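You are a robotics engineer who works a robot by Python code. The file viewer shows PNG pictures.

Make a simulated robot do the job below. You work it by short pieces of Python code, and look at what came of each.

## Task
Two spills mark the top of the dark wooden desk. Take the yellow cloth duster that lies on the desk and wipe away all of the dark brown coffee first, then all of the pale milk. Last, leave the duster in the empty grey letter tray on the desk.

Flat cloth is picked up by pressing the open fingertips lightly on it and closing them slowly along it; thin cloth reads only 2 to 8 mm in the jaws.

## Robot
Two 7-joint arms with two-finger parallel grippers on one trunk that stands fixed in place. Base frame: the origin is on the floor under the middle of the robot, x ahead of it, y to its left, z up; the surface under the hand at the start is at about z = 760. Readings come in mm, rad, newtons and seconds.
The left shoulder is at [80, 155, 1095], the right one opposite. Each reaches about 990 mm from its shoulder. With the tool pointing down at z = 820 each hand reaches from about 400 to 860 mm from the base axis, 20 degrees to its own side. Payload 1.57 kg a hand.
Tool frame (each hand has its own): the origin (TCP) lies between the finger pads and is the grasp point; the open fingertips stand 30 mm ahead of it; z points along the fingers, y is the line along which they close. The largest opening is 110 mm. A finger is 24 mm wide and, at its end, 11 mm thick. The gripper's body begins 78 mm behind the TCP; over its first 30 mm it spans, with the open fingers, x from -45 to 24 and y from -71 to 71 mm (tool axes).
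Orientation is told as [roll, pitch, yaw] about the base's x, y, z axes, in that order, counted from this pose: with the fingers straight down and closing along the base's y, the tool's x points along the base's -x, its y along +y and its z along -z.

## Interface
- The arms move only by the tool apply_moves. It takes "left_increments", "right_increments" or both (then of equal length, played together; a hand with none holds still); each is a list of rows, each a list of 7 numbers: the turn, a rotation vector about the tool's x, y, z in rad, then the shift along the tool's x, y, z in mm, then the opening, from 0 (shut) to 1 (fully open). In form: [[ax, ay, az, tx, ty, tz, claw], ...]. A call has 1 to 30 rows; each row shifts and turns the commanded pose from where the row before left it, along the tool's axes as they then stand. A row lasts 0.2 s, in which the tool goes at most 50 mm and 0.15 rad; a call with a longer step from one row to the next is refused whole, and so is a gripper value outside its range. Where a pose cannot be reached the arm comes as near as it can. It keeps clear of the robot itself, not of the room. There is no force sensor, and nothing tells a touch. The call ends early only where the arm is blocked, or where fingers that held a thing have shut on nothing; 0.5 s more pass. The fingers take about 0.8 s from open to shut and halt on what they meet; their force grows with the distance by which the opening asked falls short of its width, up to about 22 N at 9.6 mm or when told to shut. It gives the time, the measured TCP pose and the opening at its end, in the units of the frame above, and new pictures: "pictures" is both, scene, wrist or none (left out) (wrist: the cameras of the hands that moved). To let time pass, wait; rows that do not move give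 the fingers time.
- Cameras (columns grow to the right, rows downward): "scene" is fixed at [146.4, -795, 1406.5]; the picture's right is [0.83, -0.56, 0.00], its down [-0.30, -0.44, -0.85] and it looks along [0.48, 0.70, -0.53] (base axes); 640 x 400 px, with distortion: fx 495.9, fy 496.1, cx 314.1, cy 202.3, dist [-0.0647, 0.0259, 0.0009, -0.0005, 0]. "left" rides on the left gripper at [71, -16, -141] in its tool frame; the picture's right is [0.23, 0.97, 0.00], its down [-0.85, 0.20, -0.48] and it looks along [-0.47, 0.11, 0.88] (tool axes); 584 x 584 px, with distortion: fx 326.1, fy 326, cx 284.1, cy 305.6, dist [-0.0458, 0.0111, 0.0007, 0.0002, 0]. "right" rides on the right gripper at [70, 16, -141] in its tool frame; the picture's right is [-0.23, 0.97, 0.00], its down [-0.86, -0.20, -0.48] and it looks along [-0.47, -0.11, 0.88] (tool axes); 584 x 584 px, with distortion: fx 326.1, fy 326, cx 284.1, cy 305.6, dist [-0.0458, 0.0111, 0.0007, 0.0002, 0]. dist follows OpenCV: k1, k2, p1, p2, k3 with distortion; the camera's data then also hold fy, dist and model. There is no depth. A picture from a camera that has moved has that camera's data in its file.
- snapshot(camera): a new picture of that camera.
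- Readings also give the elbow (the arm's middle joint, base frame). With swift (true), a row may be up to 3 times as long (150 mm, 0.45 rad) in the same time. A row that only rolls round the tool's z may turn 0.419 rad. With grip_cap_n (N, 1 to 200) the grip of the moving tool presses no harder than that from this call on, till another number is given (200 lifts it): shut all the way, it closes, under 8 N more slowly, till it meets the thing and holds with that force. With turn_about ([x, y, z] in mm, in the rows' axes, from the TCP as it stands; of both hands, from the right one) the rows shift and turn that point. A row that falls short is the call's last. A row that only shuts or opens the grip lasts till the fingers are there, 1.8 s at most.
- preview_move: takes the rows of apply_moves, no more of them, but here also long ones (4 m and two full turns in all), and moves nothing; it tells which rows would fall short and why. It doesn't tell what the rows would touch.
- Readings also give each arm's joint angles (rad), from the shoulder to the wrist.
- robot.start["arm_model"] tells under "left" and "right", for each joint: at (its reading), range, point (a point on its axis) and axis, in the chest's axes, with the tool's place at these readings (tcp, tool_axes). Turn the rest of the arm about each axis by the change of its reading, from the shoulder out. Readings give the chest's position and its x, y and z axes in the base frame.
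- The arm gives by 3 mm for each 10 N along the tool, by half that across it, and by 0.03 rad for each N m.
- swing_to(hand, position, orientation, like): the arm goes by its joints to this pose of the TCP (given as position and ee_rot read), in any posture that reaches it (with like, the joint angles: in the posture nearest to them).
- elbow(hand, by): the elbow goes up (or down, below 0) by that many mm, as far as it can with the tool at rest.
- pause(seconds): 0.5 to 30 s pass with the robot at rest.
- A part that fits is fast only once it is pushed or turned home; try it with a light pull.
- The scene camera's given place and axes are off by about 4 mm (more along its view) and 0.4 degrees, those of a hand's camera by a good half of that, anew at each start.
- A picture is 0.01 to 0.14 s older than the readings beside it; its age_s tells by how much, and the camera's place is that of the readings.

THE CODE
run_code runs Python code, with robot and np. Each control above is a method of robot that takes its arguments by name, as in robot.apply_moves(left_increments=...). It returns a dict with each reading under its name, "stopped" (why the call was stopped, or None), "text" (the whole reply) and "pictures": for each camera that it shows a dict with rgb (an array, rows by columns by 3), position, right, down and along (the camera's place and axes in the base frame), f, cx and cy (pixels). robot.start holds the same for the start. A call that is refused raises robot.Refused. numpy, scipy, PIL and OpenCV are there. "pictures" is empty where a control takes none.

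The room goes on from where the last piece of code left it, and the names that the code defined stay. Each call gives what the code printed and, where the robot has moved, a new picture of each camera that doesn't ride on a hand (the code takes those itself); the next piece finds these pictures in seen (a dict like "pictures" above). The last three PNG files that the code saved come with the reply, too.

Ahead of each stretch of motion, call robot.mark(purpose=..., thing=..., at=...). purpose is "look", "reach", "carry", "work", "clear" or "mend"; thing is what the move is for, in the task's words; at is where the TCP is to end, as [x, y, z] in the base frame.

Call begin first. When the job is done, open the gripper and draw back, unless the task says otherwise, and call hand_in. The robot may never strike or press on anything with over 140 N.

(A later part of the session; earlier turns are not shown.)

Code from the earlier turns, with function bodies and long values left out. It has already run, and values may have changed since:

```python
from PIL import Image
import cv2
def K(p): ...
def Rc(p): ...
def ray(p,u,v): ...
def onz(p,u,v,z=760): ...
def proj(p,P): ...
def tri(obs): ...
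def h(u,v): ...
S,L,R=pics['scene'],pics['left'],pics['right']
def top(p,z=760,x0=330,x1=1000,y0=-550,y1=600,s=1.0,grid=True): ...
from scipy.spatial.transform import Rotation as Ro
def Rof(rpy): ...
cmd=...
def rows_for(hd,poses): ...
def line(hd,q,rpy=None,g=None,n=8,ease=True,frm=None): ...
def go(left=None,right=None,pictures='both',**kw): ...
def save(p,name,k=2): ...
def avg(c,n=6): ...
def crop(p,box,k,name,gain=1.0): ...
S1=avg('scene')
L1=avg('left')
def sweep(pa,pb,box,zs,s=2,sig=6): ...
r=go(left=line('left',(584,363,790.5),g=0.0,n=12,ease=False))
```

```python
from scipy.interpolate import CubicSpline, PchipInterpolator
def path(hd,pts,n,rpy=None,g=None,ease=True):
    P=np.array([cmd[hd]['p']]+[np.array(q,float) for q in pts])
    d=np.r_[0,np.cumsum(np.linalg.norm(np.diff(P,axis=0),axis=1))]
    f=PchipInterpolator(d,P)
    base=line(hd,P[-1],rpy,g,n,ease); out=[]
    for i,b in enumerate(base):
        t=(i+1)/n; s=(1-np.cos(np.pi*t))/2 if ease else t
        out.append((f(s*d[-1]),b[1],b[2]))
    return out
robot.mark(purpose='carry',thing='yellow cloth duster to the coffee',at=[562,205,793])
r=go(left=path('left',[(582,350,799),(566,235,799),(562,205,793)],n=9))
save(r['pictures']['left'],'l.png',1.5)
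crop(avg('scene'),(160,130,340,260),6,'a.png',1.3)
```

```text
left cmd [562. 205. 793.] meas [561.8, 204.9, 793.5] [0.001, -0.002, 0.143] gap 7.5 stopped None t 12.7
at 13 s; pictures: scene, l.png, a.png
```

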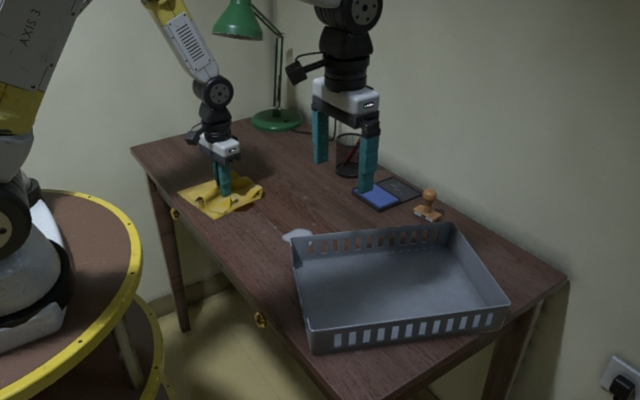

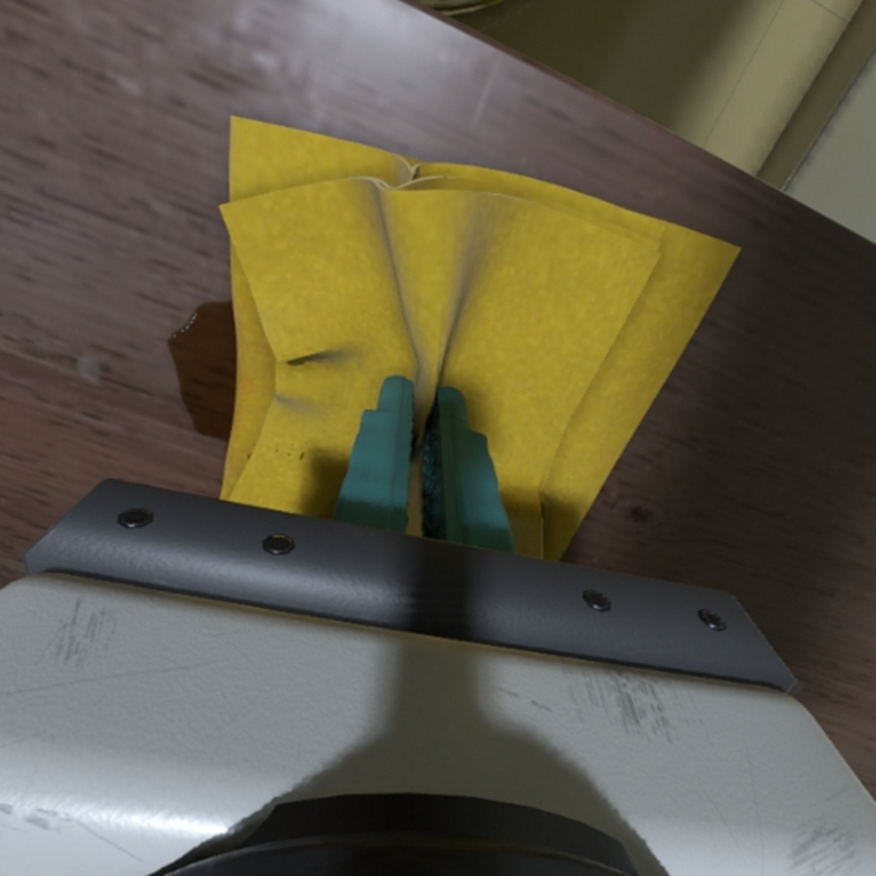

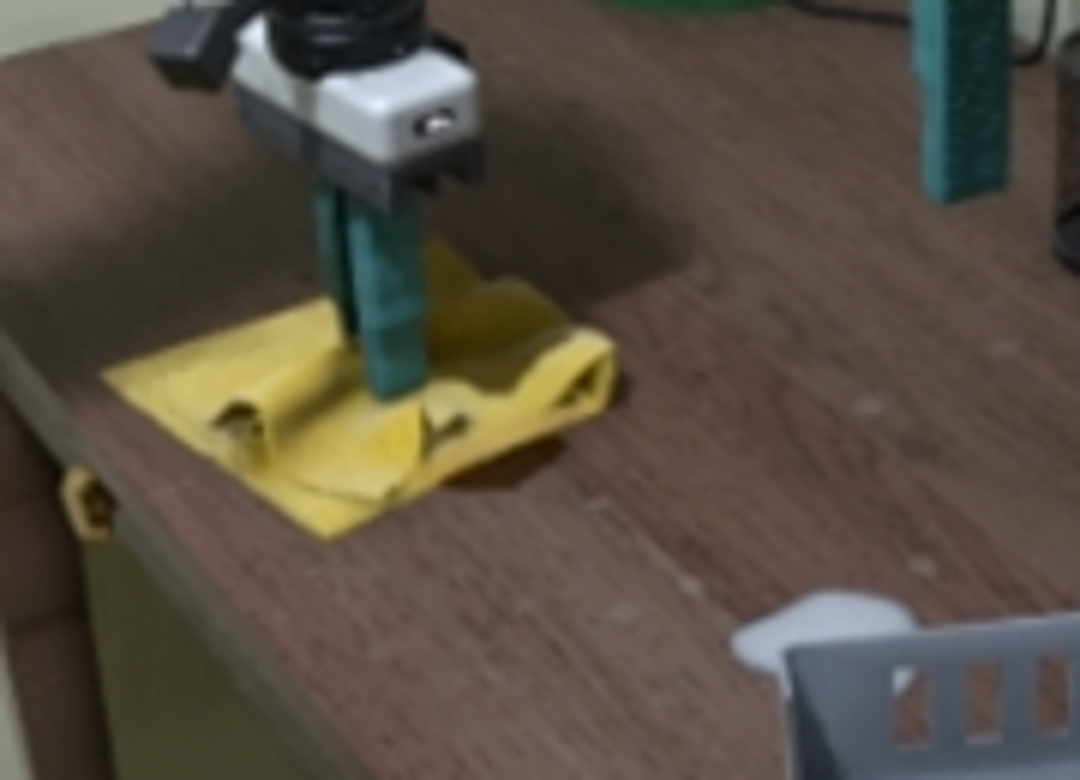

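```python
Image.fromarray(top(r['pictures']['left'],x0=440,x1=700,y0=0,y1=320,s=3)).save('t0.png')
robot.mark(purpose='work',thing='wipe the dark brown coffee with the duster',at=[580,185,791.5])
ps=path('left',[(560,185,791.5),(560,120,791.5),(570,106,791.5),(580,120,791.5),(580,185,791.5)],n=16)
r=go(left=ps)
save(r['pictures']['left'],'l.png',1.5)
crop(avg('scene'),(160,130,340,260),6,'a.png',1.3)
```

```text
left cmd [580.  185.  791.5] meas [579.3, 184.5, 793.6] [-0.003, 0.001, 0.137] gap 7.4 stopped None t 16.2
at 16 s; pictures: scene, t0.png, l.png, a.png
```

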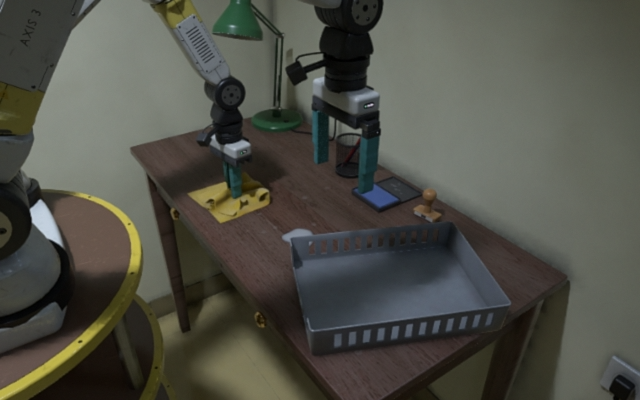

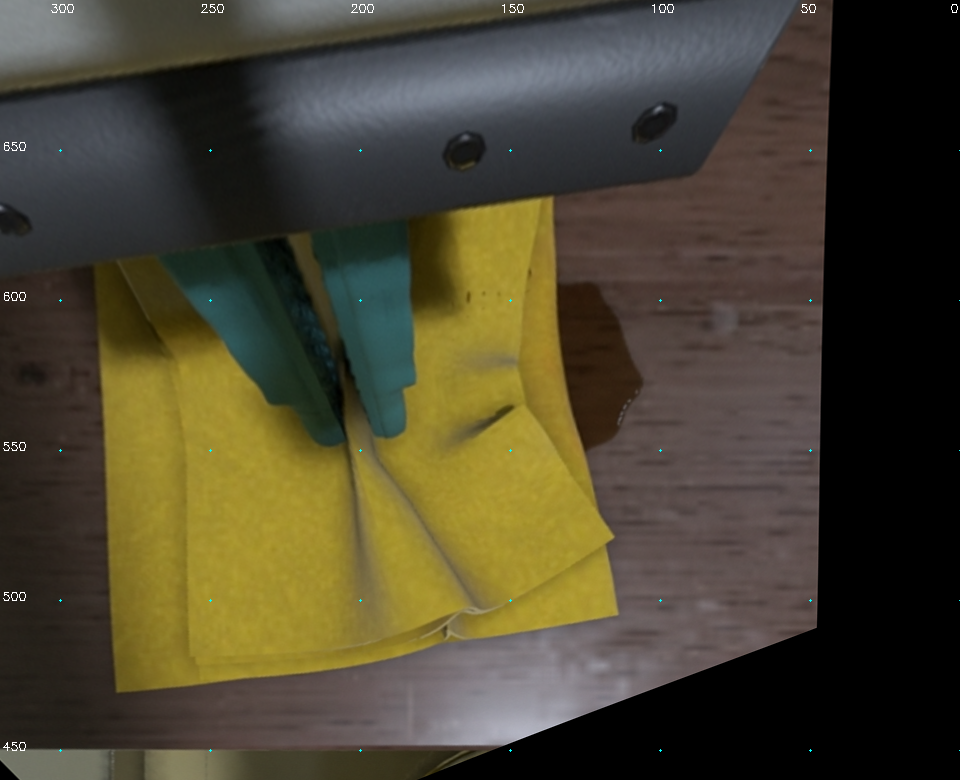

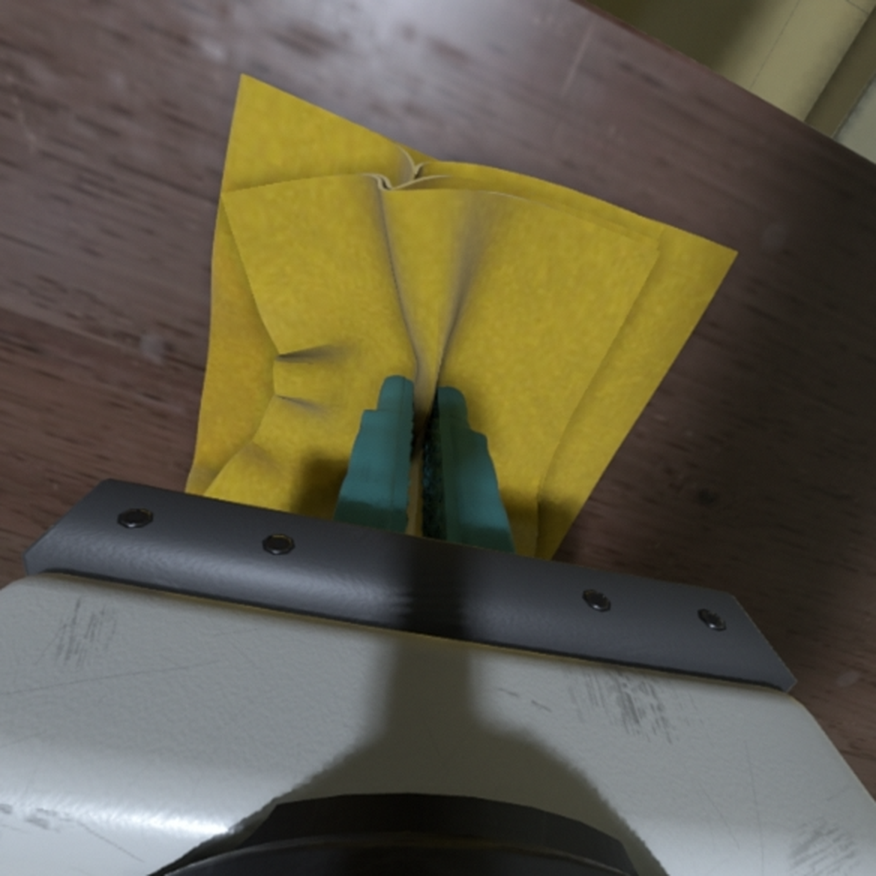

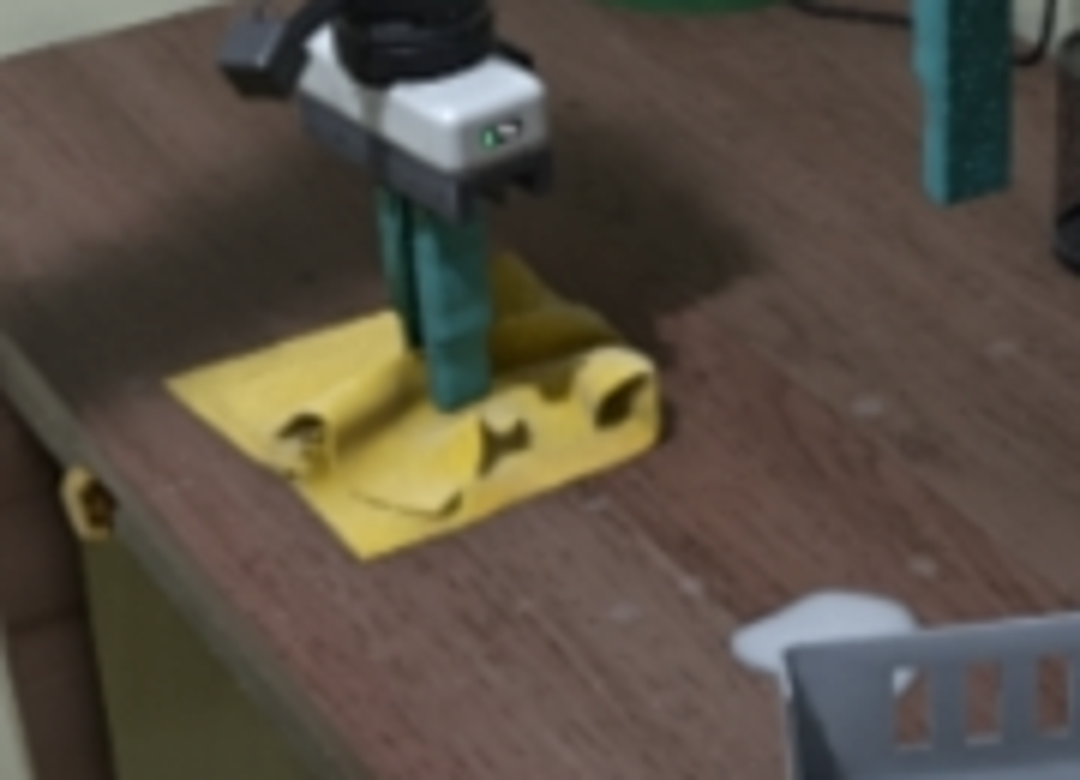

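```python
robot.mark(purpose='work',thing='wipe the dark brown coffee with the duster',at=[705,105,793])
ps=path('left',[(590,190,791.5),(599,176,791.5),(600,125,791.5),(620,107,791.5),(705,105,793)],n=15)
r=go(left=ps)
L2=avg('left'); save(L2,'l.png',2)
Image.fromarray(np.clip(np.hstack([top(L2,x0=460,x1=700,y0=0,y1=260,s=3),top(L,x0=460,x1=700,y0=0,y1=260,s=3)])*1.5,0,255).astype(np.uint8)).save('t0.png')
S2=avg('scene'); crop(S2,(160,130,340,260),6,'a.png',1.3)
```

```text
left cmd [705. 105. 793.] meas [704.6, 104.2, 793.3] [0.001, 0.003, 0.141] gap 7.4 stopped None t 19.6
at 20 s; pictures: scene, l.png, t0.png, a.png
```

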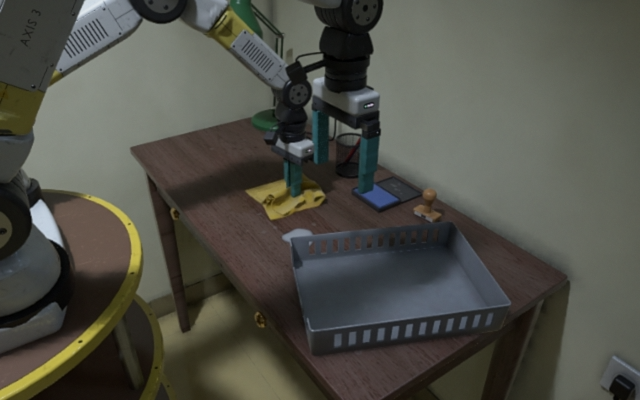

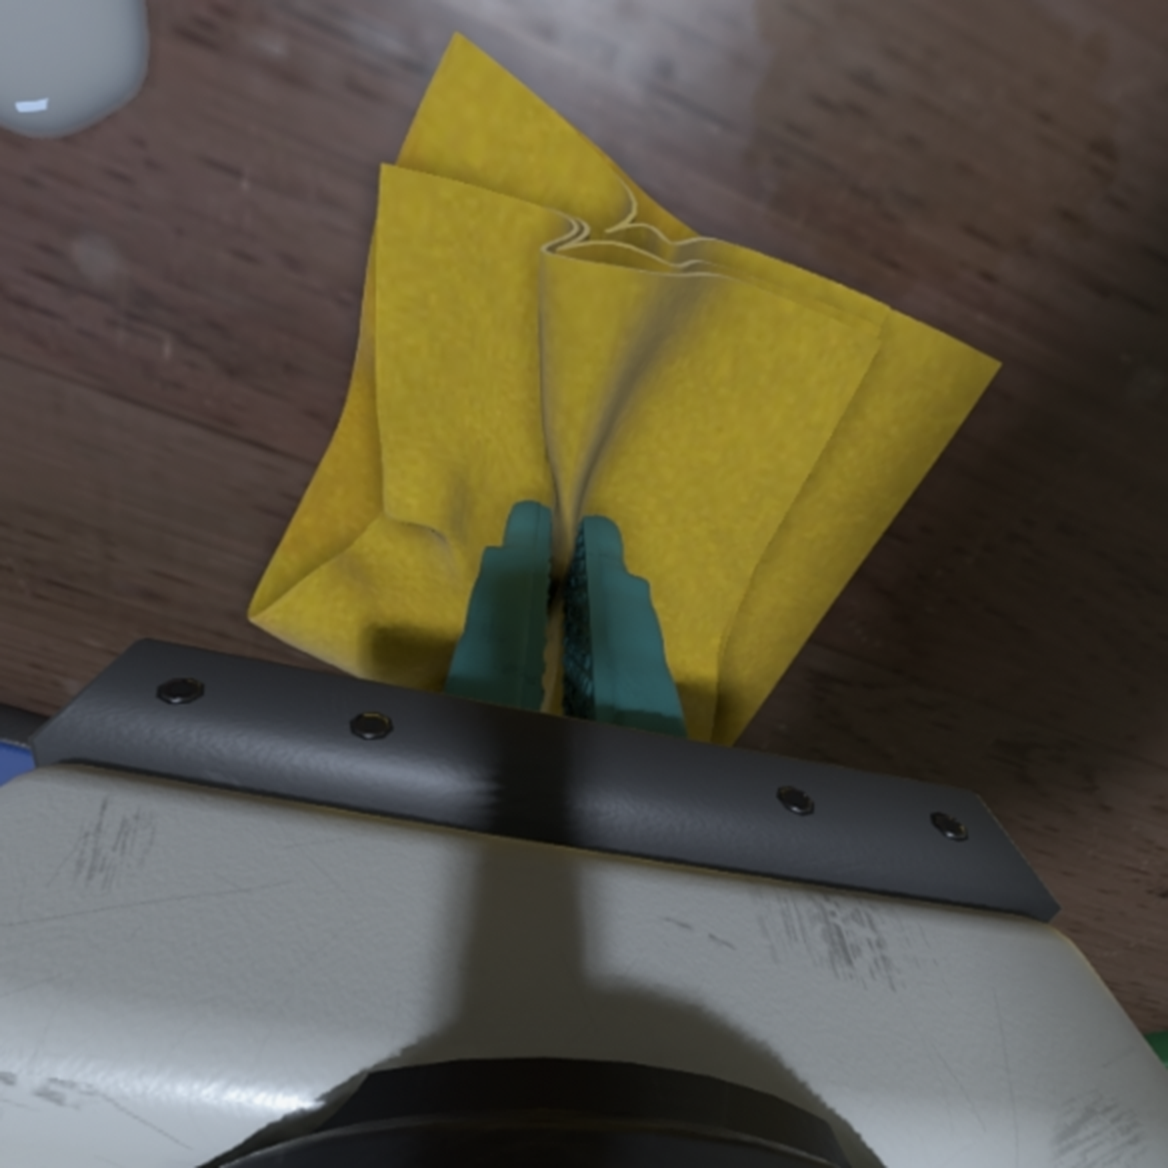

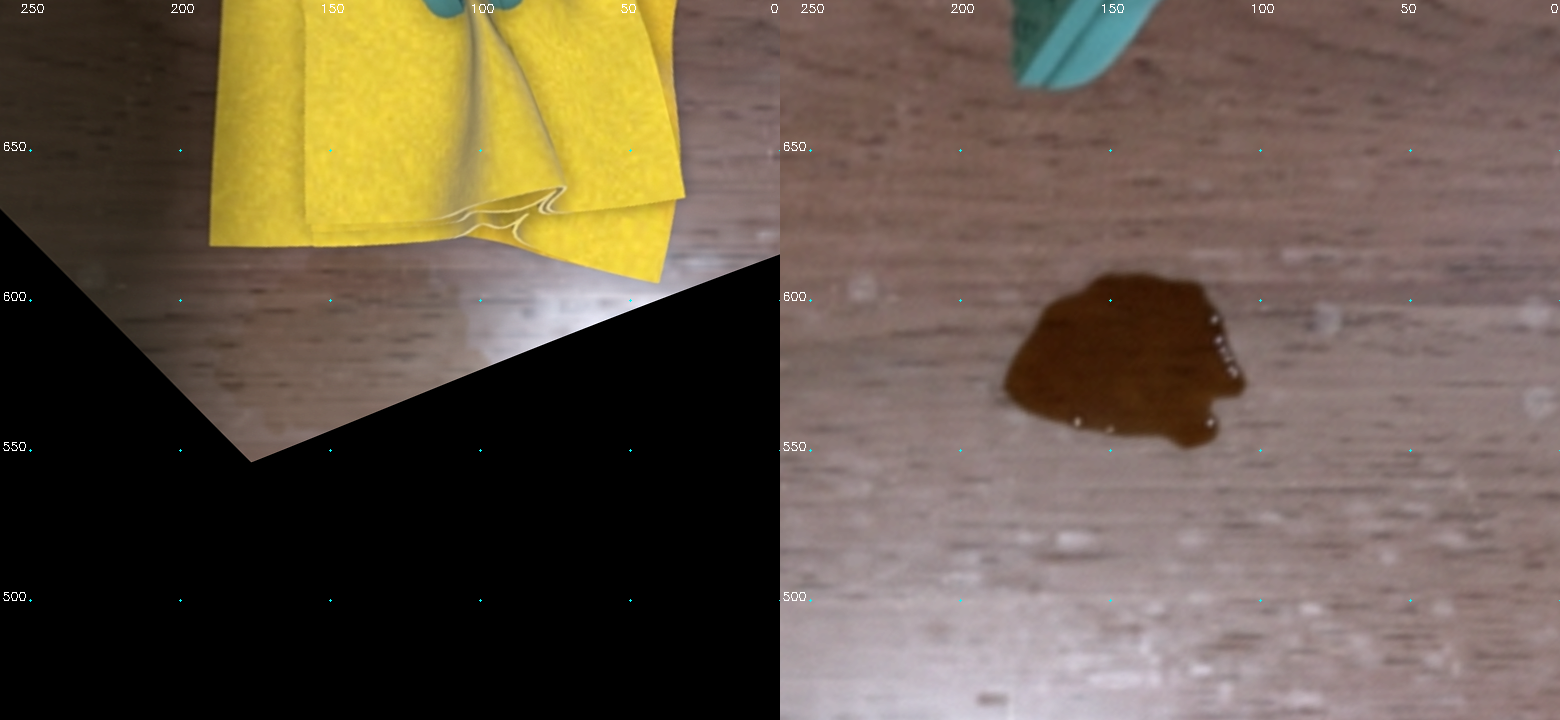

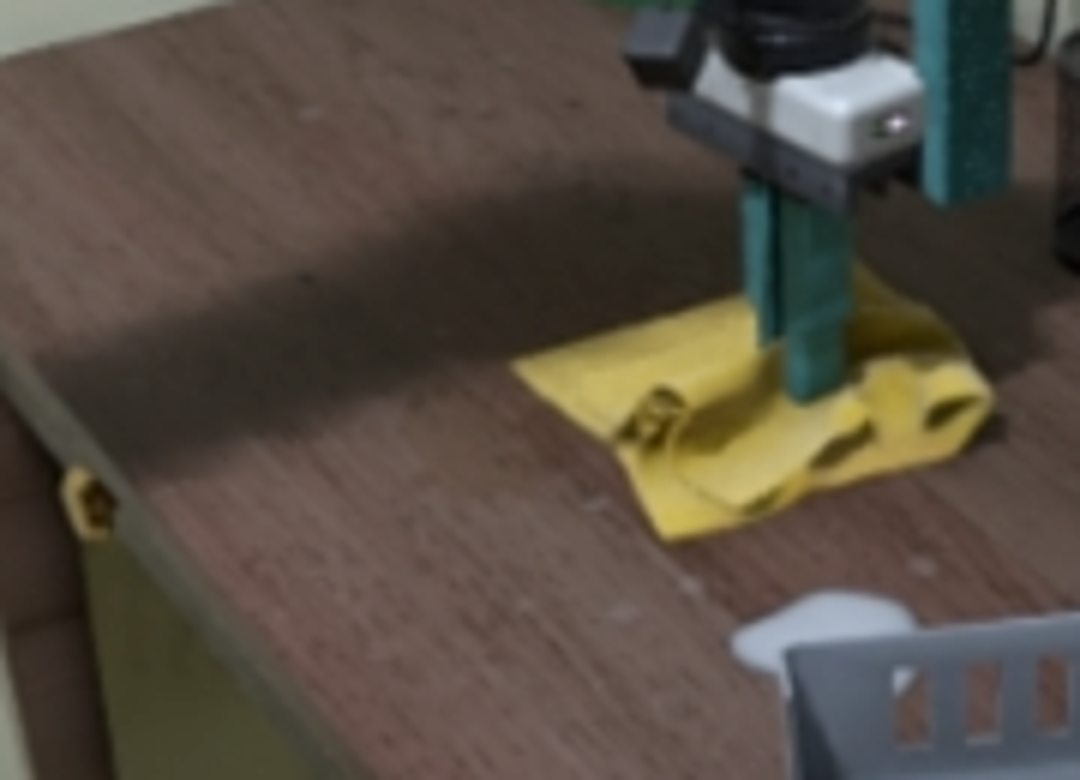

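```python
def chroma(p,box,s=3,lo=None,hi=None,sig=2.5):
    a=top(p,760,*box,s=s,grid=False).astype(np.float32)
    a=cv2.GaussianBlur(a,(0,0),sig)+1
    c=np.log(a[...,1]/a[...,2])
    lo=-0.05 if lo is None else lo; hi=0.22 if hi is None else hi
    im=cv2.applyColorMap((np.clip((c-lo)/(hi-lo),0,1)*255).astype(np.uint8),cv2.COLORMAP_TURBO)[...,::-1].copy()
    x0,x1,y0,y1=box
    for x in range(int(np.ceil(x0/50))*50,x1,50):
        for y in range(int(np.ceil(y0/50))*50,y1,50): cv2.circle(im,(int((y1-y)*s),int((x1-x)*s)),2,(255,255,255),-1)
        cv2.putText(im,str(x),(2,int((x1-x)*s)),0,.4,(255,255,255))
    for y in range(int(np.ceil(y0/50))*50,y1,50): cv2.putText(im,str(y),(int((y1-y)*s)-10,12),0,.4,(255,255,255))
    return im
S2=avg('scene',12); L2=avg('left',10); R2=avg('right',10)
box=(480,700,0,260)
Image.fromarray(np.hstack([chroma(L2,box),chroma(S2,box)])).save('a.png')
crop(L2,(300,0,584,200),5,'b.png',2.2)
crop(R2,(380,20,584,260),4,'c.png',1.8)
```

```text
at 20 s; pictures: a.png, b.png, c.png
```

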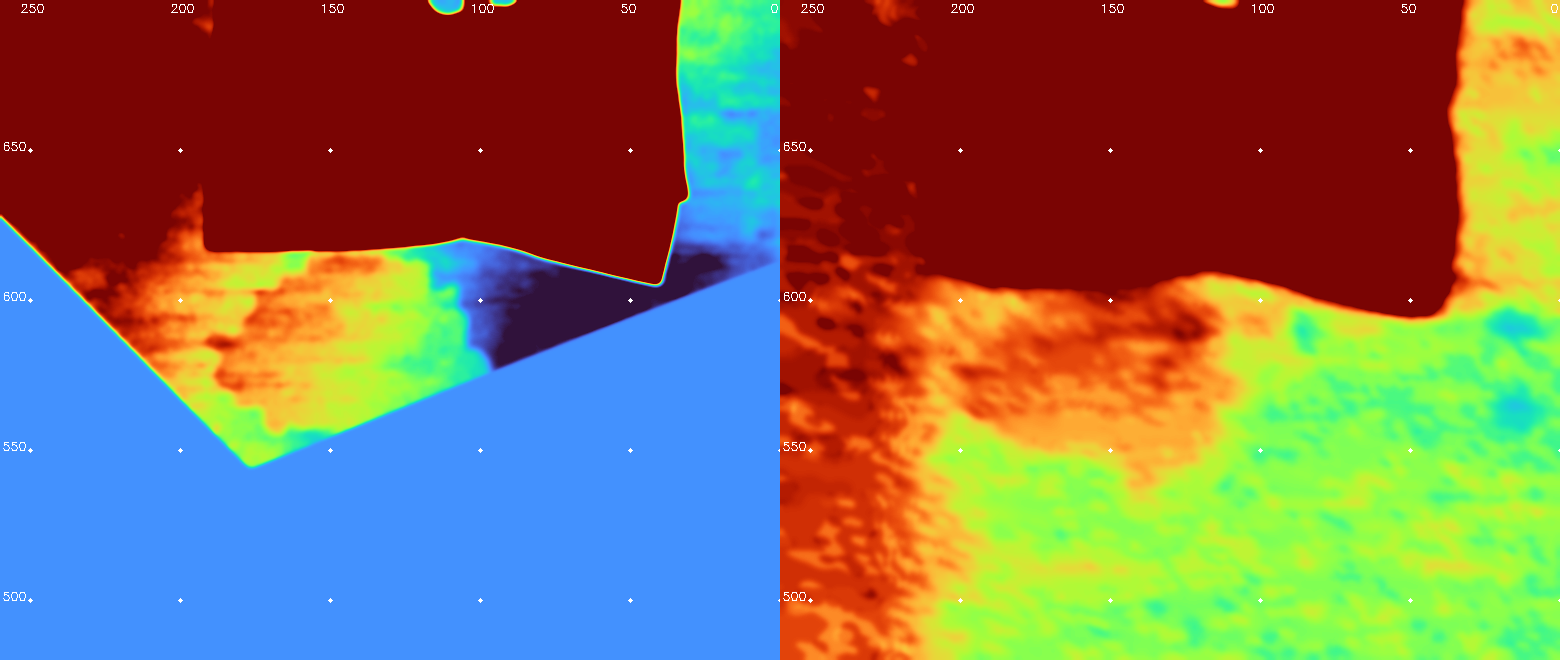

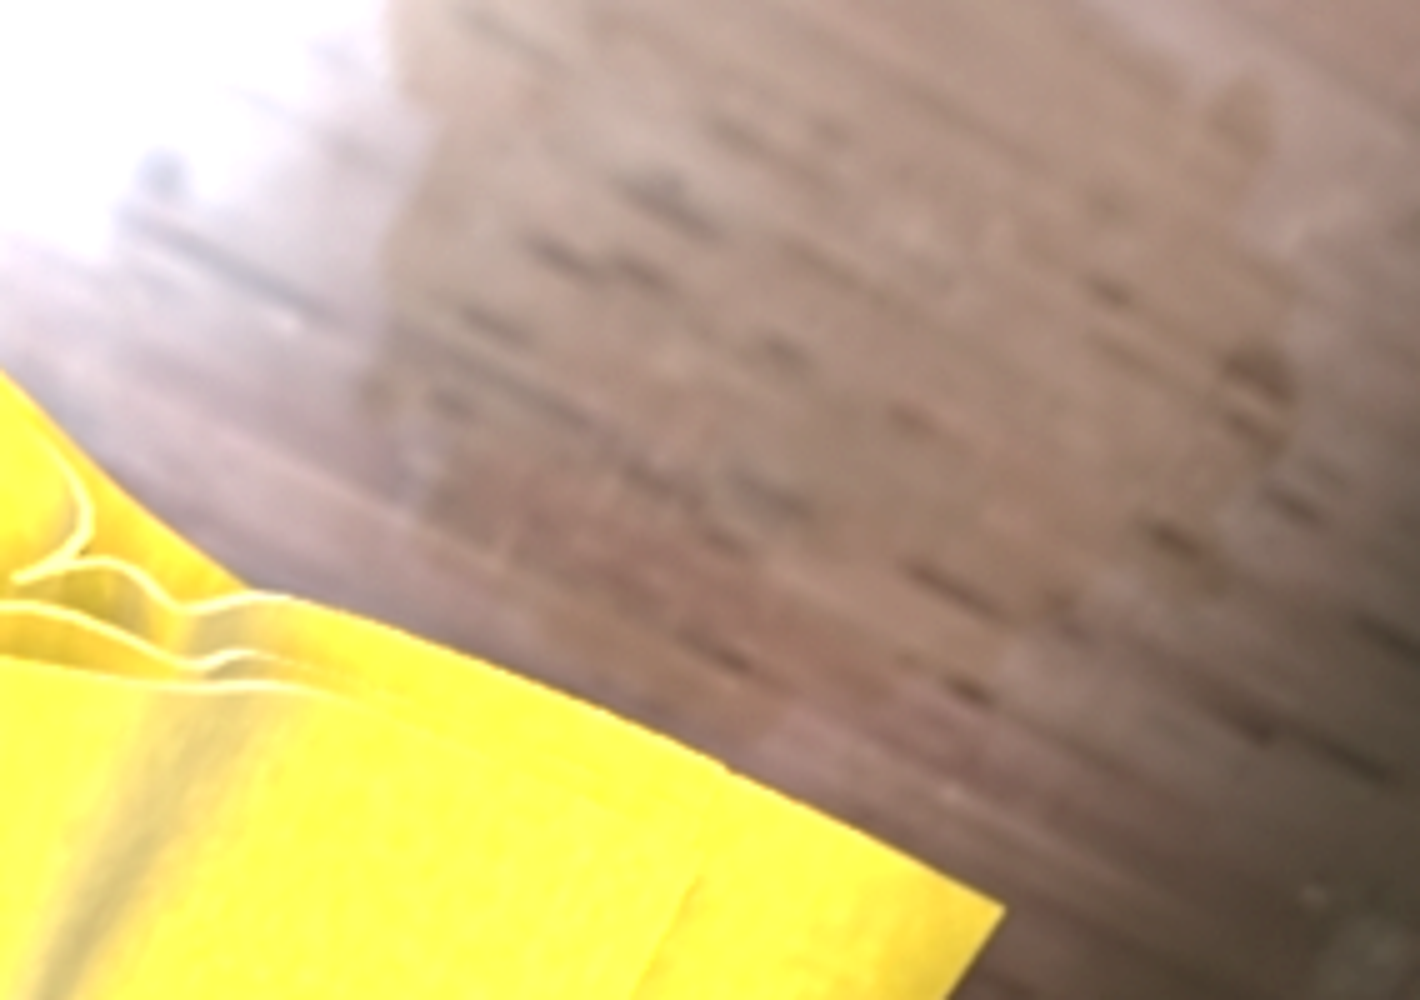

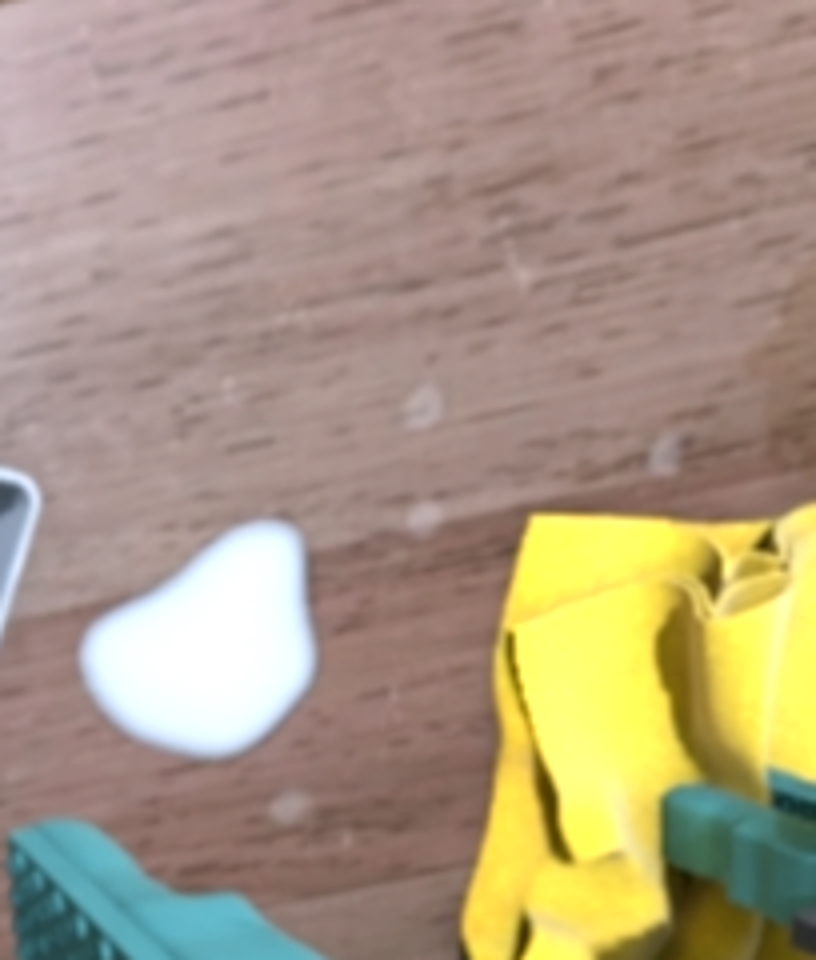

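```python
def path2(hd,pts,n,rpy=None,g=None,ramp=2.0):
    P=np.array([cmd[hd]['p']]+[np.array(q,float) for q in pts])
    d=np.r_[0,np.cumsum(np.linalg.norm(np.diff(P,axis=0),axis=1))]
    f=PchipInterpolator(d,P)
    i=np.arange(n)+.5; v=np.minimum(1,np.minimum(i,n-i)/ramp); s=np.cumsum(v)/v.sum()
    Rm=cmd[hd]['R']; Q=Rm if rpy is None else Rof(rpy); rv=Ro.from_matrix(Rm.T@Q).as_rotvec()
    g0=cmd[hd]['g']; g=g0 if g is None else g
    return [(f(min(t,1)*d[-1]),Rm@Ro.from_rotvec(rv*t).as_matrix(),g0+(g-g0)*t) for t in s]
z=789
robot.mark(purpose='work',thing='wipe the dark brown coffee with the duster',at=[703,135,793])
pts=[(640,160,793),(575,192,791),(557,175,z),(556,115,z),(564,102,z),(573,115,z),(573,180,z),(581,193,z),(590,180,z),(590,115,z),(598,102,z),(607,115,z),(608,165,z),(630,176,z),(703,135,793)]
r=go(left=path2('left',pts,30))
S3=avg('scene',10); L3=avg('left',8)
save(L3,'l.png',2)
Image.fromarray(np.hstack([chroma(L3,box,hi=.3),chroma(S3,box,hi=.3)])).save('a.png')
crop(S3,(160,130,340,260),6,'b.png',1.5)
```

```text
left cmd [703. 135. 793.] meas [702.4, 135.3, 793.2] [0.003, 0.001, 0.143] gap 7.4 stopped None t 25.9
at 26 s; pictures: scene, l.png, a.png, b.png
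```

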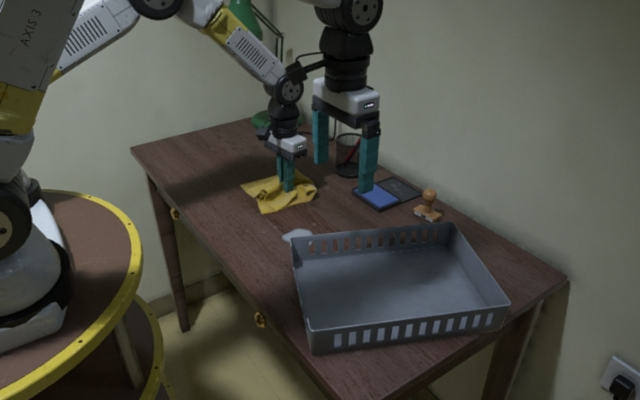

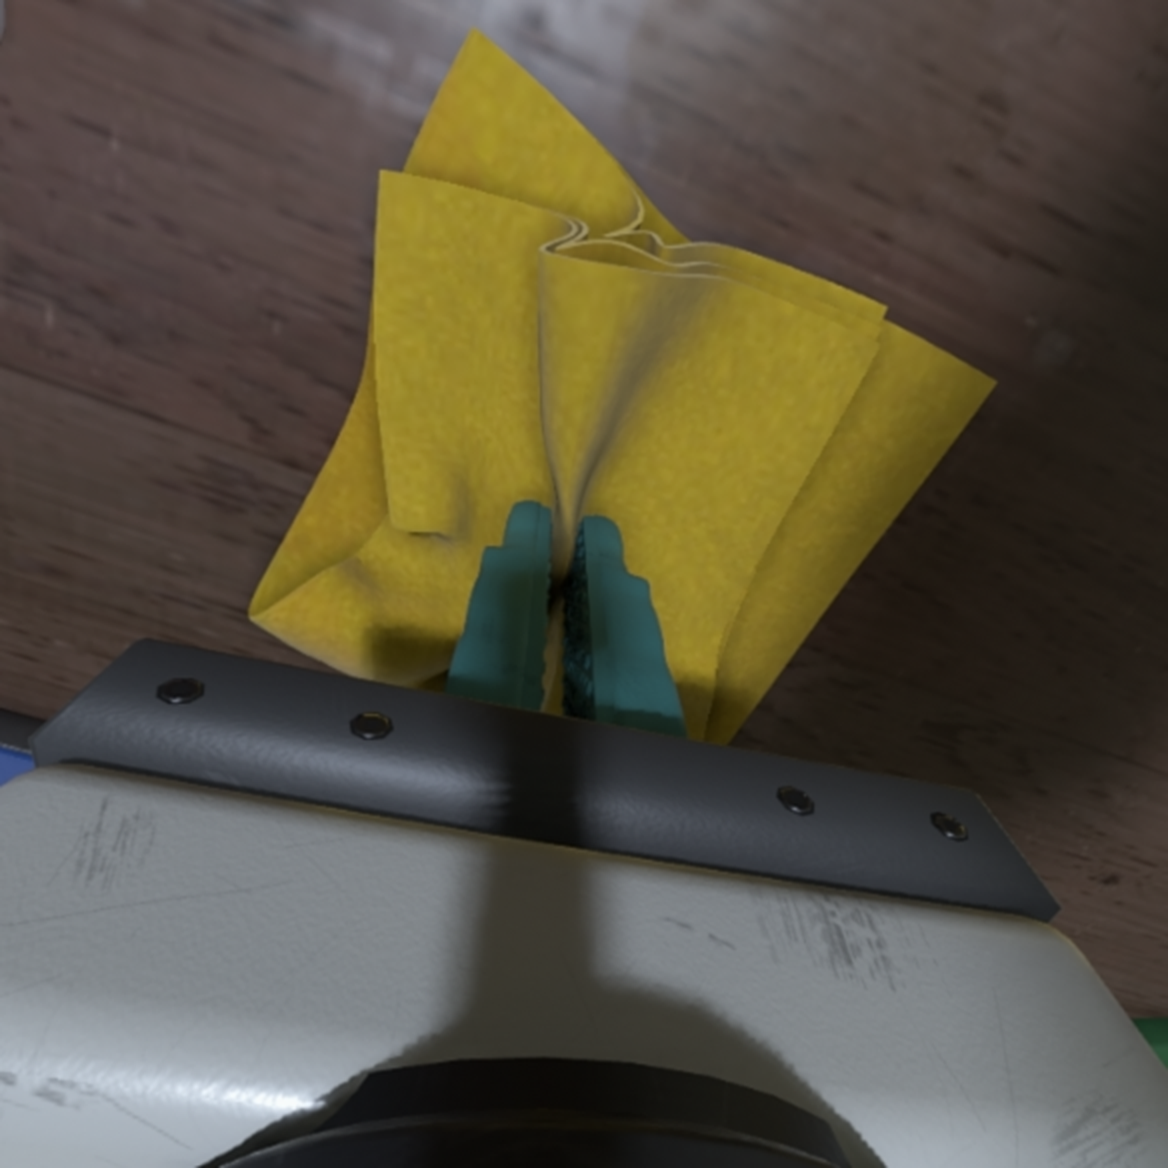

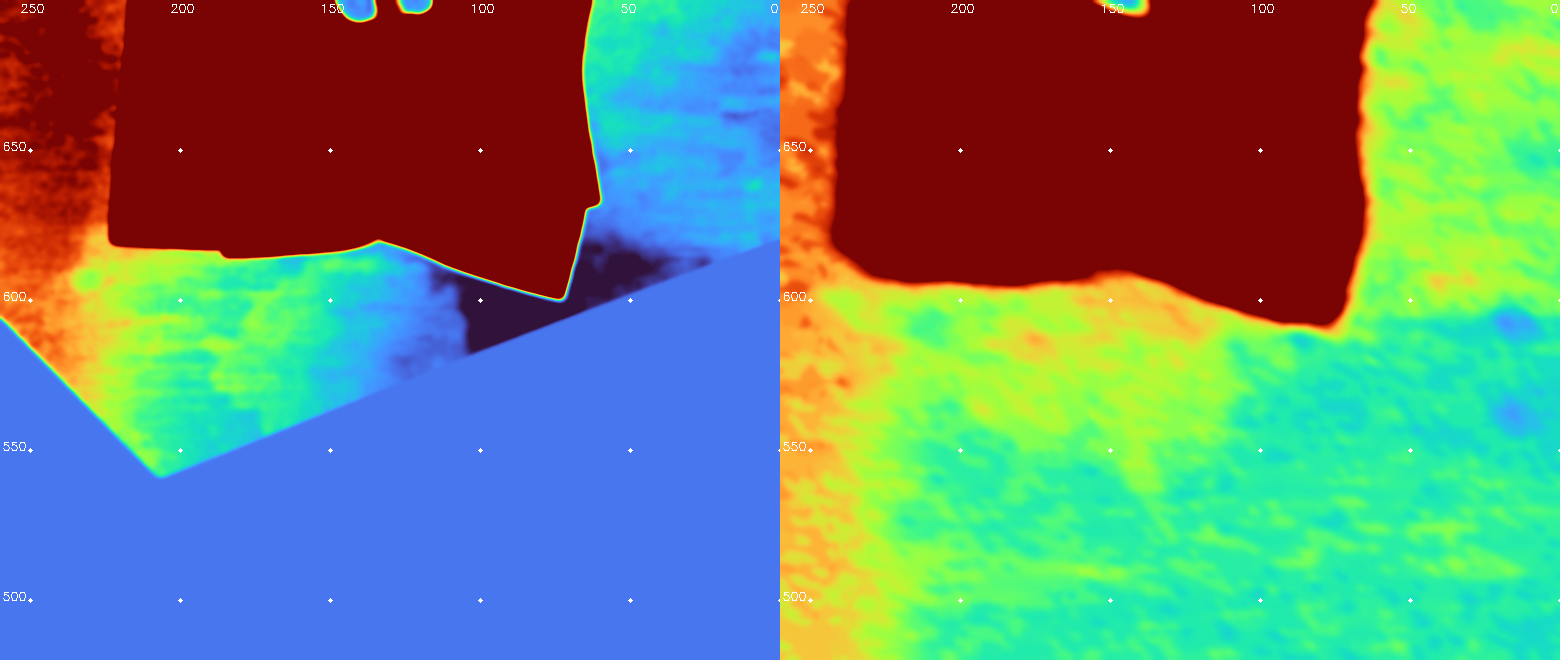

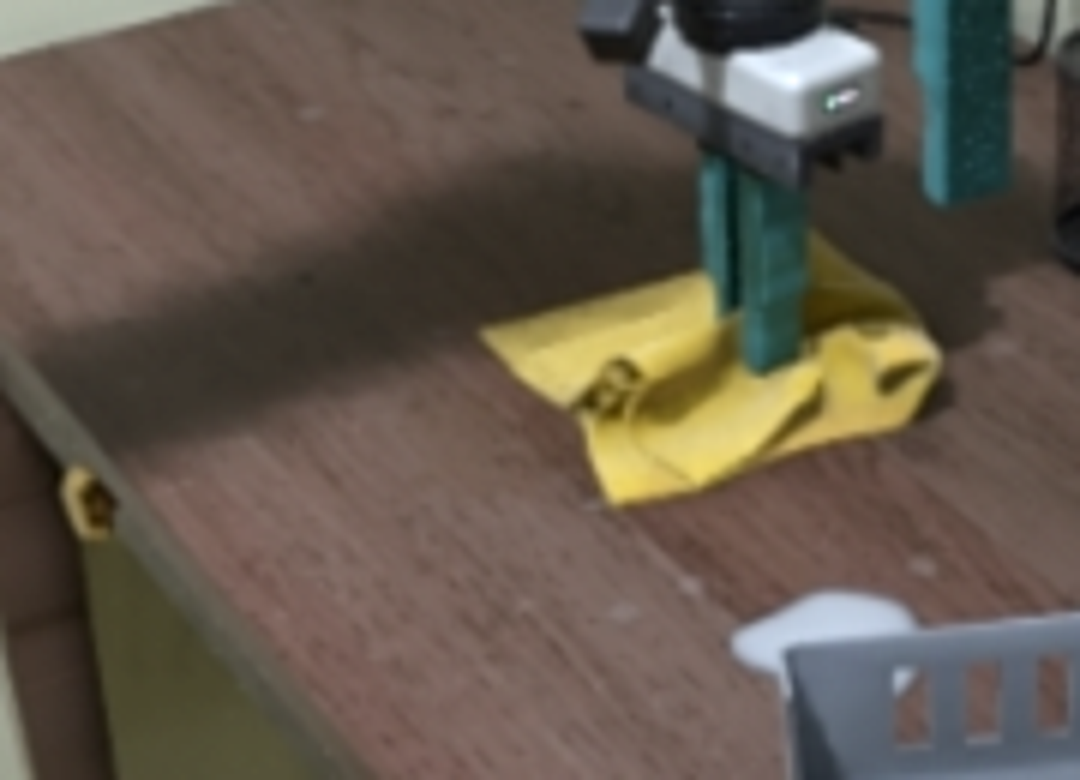

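```python
def cmap(p,box,s=1):
    a=top(p,760,*box,s=s,grid=False).astype(np.float32)+.5
    return a
def reg(p,x0,x1,y0,y1):
    a=cmap(p,(x0,x1,y0,y1),2).reshape(-1,3).mean(0); return a
for nm,p in (('S2',S2),('S3',S3)):
    i=reg(p,555,580,125,175); o=(reg(p,515,535,150,185)+reg(p,550,575,70,100))/2
    print(nm,i.round(1),o.round(1),np.log(i/o).round(3),np.log(i[1]/i[2])-np.log(o[1]/o[2]))
for nm,p in (('L2',L2),('L3',L3)):
    i=reg(p,572,585,177,185); o=reg(p,572,585,192,198)
    print(nm,i.round(1),o.round(1),np.log(i/o).round(3),np.log(i[1]/i[2])-np.log(o[1]/o[2]))
R3=avg('right',10)
for nm,p in (('R2',R2),('R3',R3)):
    i=reg(p,568,585,108,114); o=reg(p,568,585,88,96)
    print(nm,i.round(1),o.round(1),np.log(i/o).round(3),np.log(i[1]/i[2])-np.log(o[1]/o[2]))
crop(L3,(250,0,584,200),4,'b.png',2.2)
crop(R3,(380,20,584,260),4,'c.png',1.8)
```

```text
S2 [73.1 59.3 50.9] [80.8 67.4 62.3] [-0.1   -0.127 -0.203] 0.075833425
S3 [75.5 61.8 54.4] [81.5 67.8 62.8] [-0.076 -0.094 -0.143] 0.049882226
L2 [65.3 53.  45.4] [56.6 47.  41.5] [0.143 0.12  0.089] 0.03177017
L3 [76.7 63.8 57.7] [73.4 60.7 55.6] [0.043 0.051 0.036] 0.0144422725
R2 [81.5 66.1 57.8] [84.3 70.4 65.3] [-0.033 -0.063 -0.121] 0.057962045
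R3 [83.  68.  60.7] [83.6 69.8 64.9] [-0.008 -0.026 -0.066] 0.04014963
at 26 s; pictures: b.png, c.png
```

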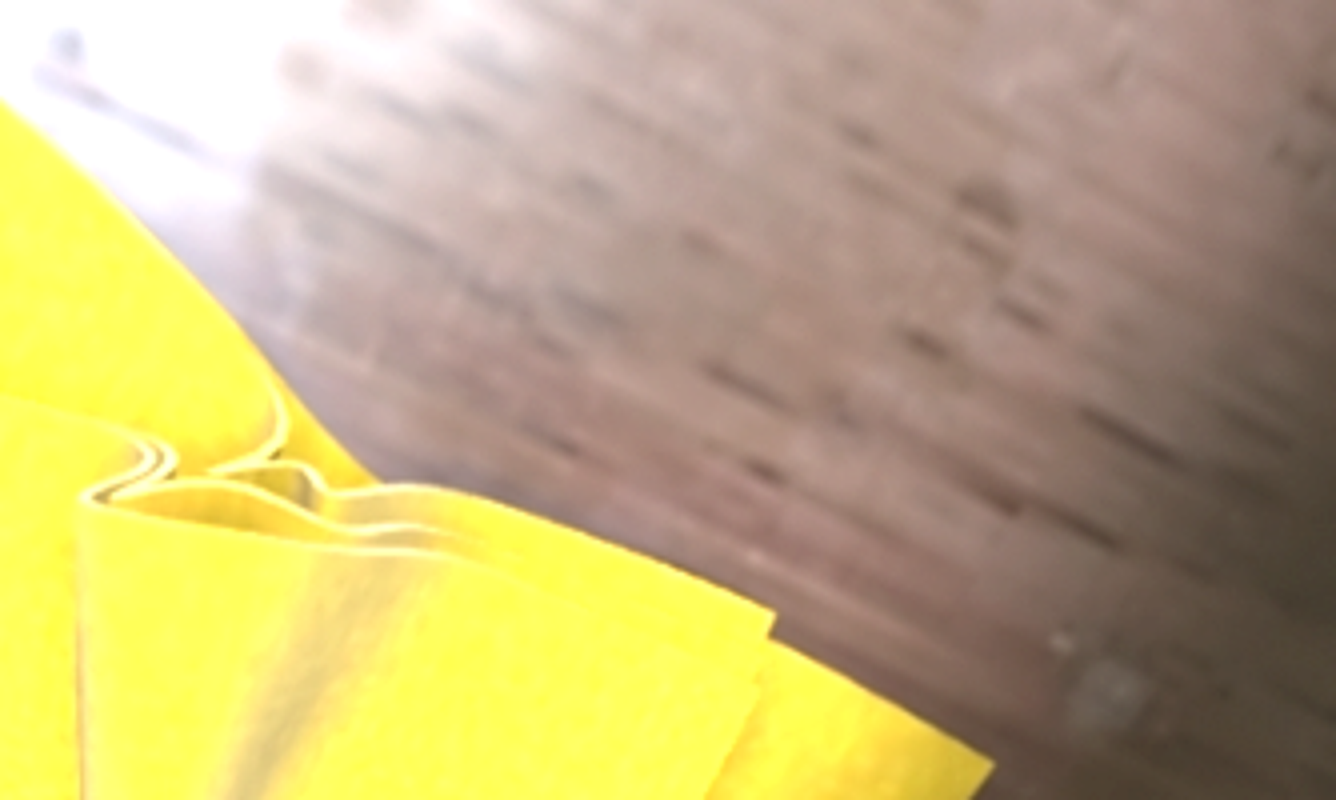

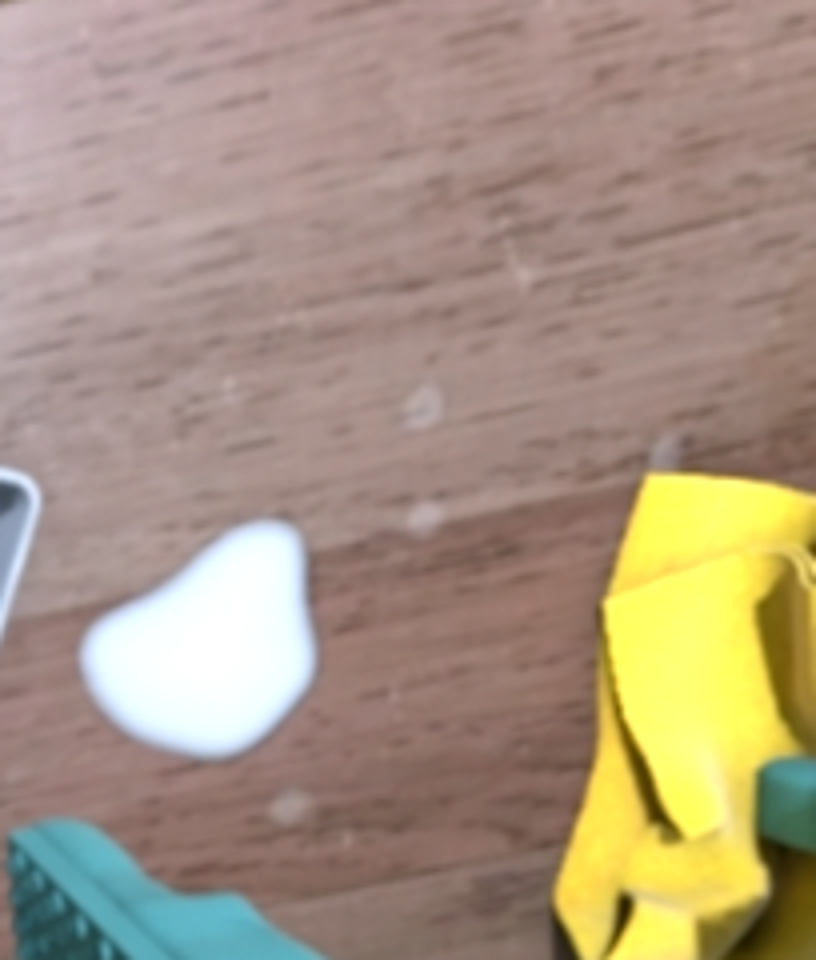

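```python
def ovals(c,rx,ry,th0,nrows,per,z,Rm,ang=0.,g=0.,rxf=None):
    out=[]; ca,sa=np.cos(ang),np.sin(ang)
    for i in range(1,nrows+1):
        th=th0+2*np.pi*i/per
        a=(rx if rxf is None else rxf(i))*np.cos(th); b=ry*np.sin(th)
        out.append((np.array([c[0]+ca*a-sa*b,c[1]+sa*a+ca*b,z]),Rm,g))
    return out
Rm=cmd['left']['R']; z=789
P=lambda *q:(np.array(q,float),cmd['left']['R'],0.)
entry=[P(692,143,793),P(660,167,793),P(620,187,791),P(582,193,z)]
rr=lambda i: 17+10*np.cos(2*np.pi*i/24)
loop=ovals((581,146),0,47,np.pi/2,52,8,z,Rm,rxf=rr)
ex=[P(612,112,z),P(650,124,791),P(690,132,793),P(708,135,793)]
ps=entry+loop+ex; print(len(ps),loop[-1][0])
robot.mark(purpose='work',thing='wipe the dark brown coffee with the duster',at=[708,135,793])
r=go(left=ps[:30],pictures=None)
if r['stopped'] is None: r=go(left=ps[30:])
S4=avg('scene',10); L4=avg('left',8); R4=avg('right',8)
def report(S_,L_,R_):
    i=reg(S_,555,580,125,175); o=(reg(S_,515,535,150,185)+reg(S_,550,575,70,100))/2
    print('S',np.log(i/o).round(3),np.log(i[1]/i[2])-np.log(o[1]/o[2]))
    i=reg(L_,572,585,177,185); o=reg(L_,572,585,192,198)
    print('L',np.log(i/o).round(3),np.log(i[1]/i[2])-np.log(o[1]/o[2]))
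    i=reg(R_,568,585,108,114); o=reg(R_,568,585,88,96)
    print('R',np.log(i/o).round(3),np.log(i[1]/i[2])-np.log(o[1]/o[2]))
report(S4,L4,R4)
save(L4,'l.png',2)
Image.fromarray(np.hstack([chroma(L4,box,hi=.3),chroma(S4,box,hi=.3)])).save('a.png')
crop(S4,(160,130,340,260),6,'b.png',1.5)
```

```text
60 [581.  99. 789.]
left cmd [555.3 146.  789. ] meas [556.0, 150.0, 793.8] [0.006, -0.005, 0.143] gap 7.5 stopped None t 32.5
left cmd [708. 135. 793.] meas [708.6, 136.2, 793.4] [0.002, 0.004, 0.139] gap 7.4 stopped None t 39.0
S [-0.04  -0.04  -0.053] 0.013083212
L [0.078 0.099 0.113] -0.014226891
R [0.024 0.018 0.015] 0.0027179867
at 39 s; pictures: scene, l.png, a.png, b.png
```

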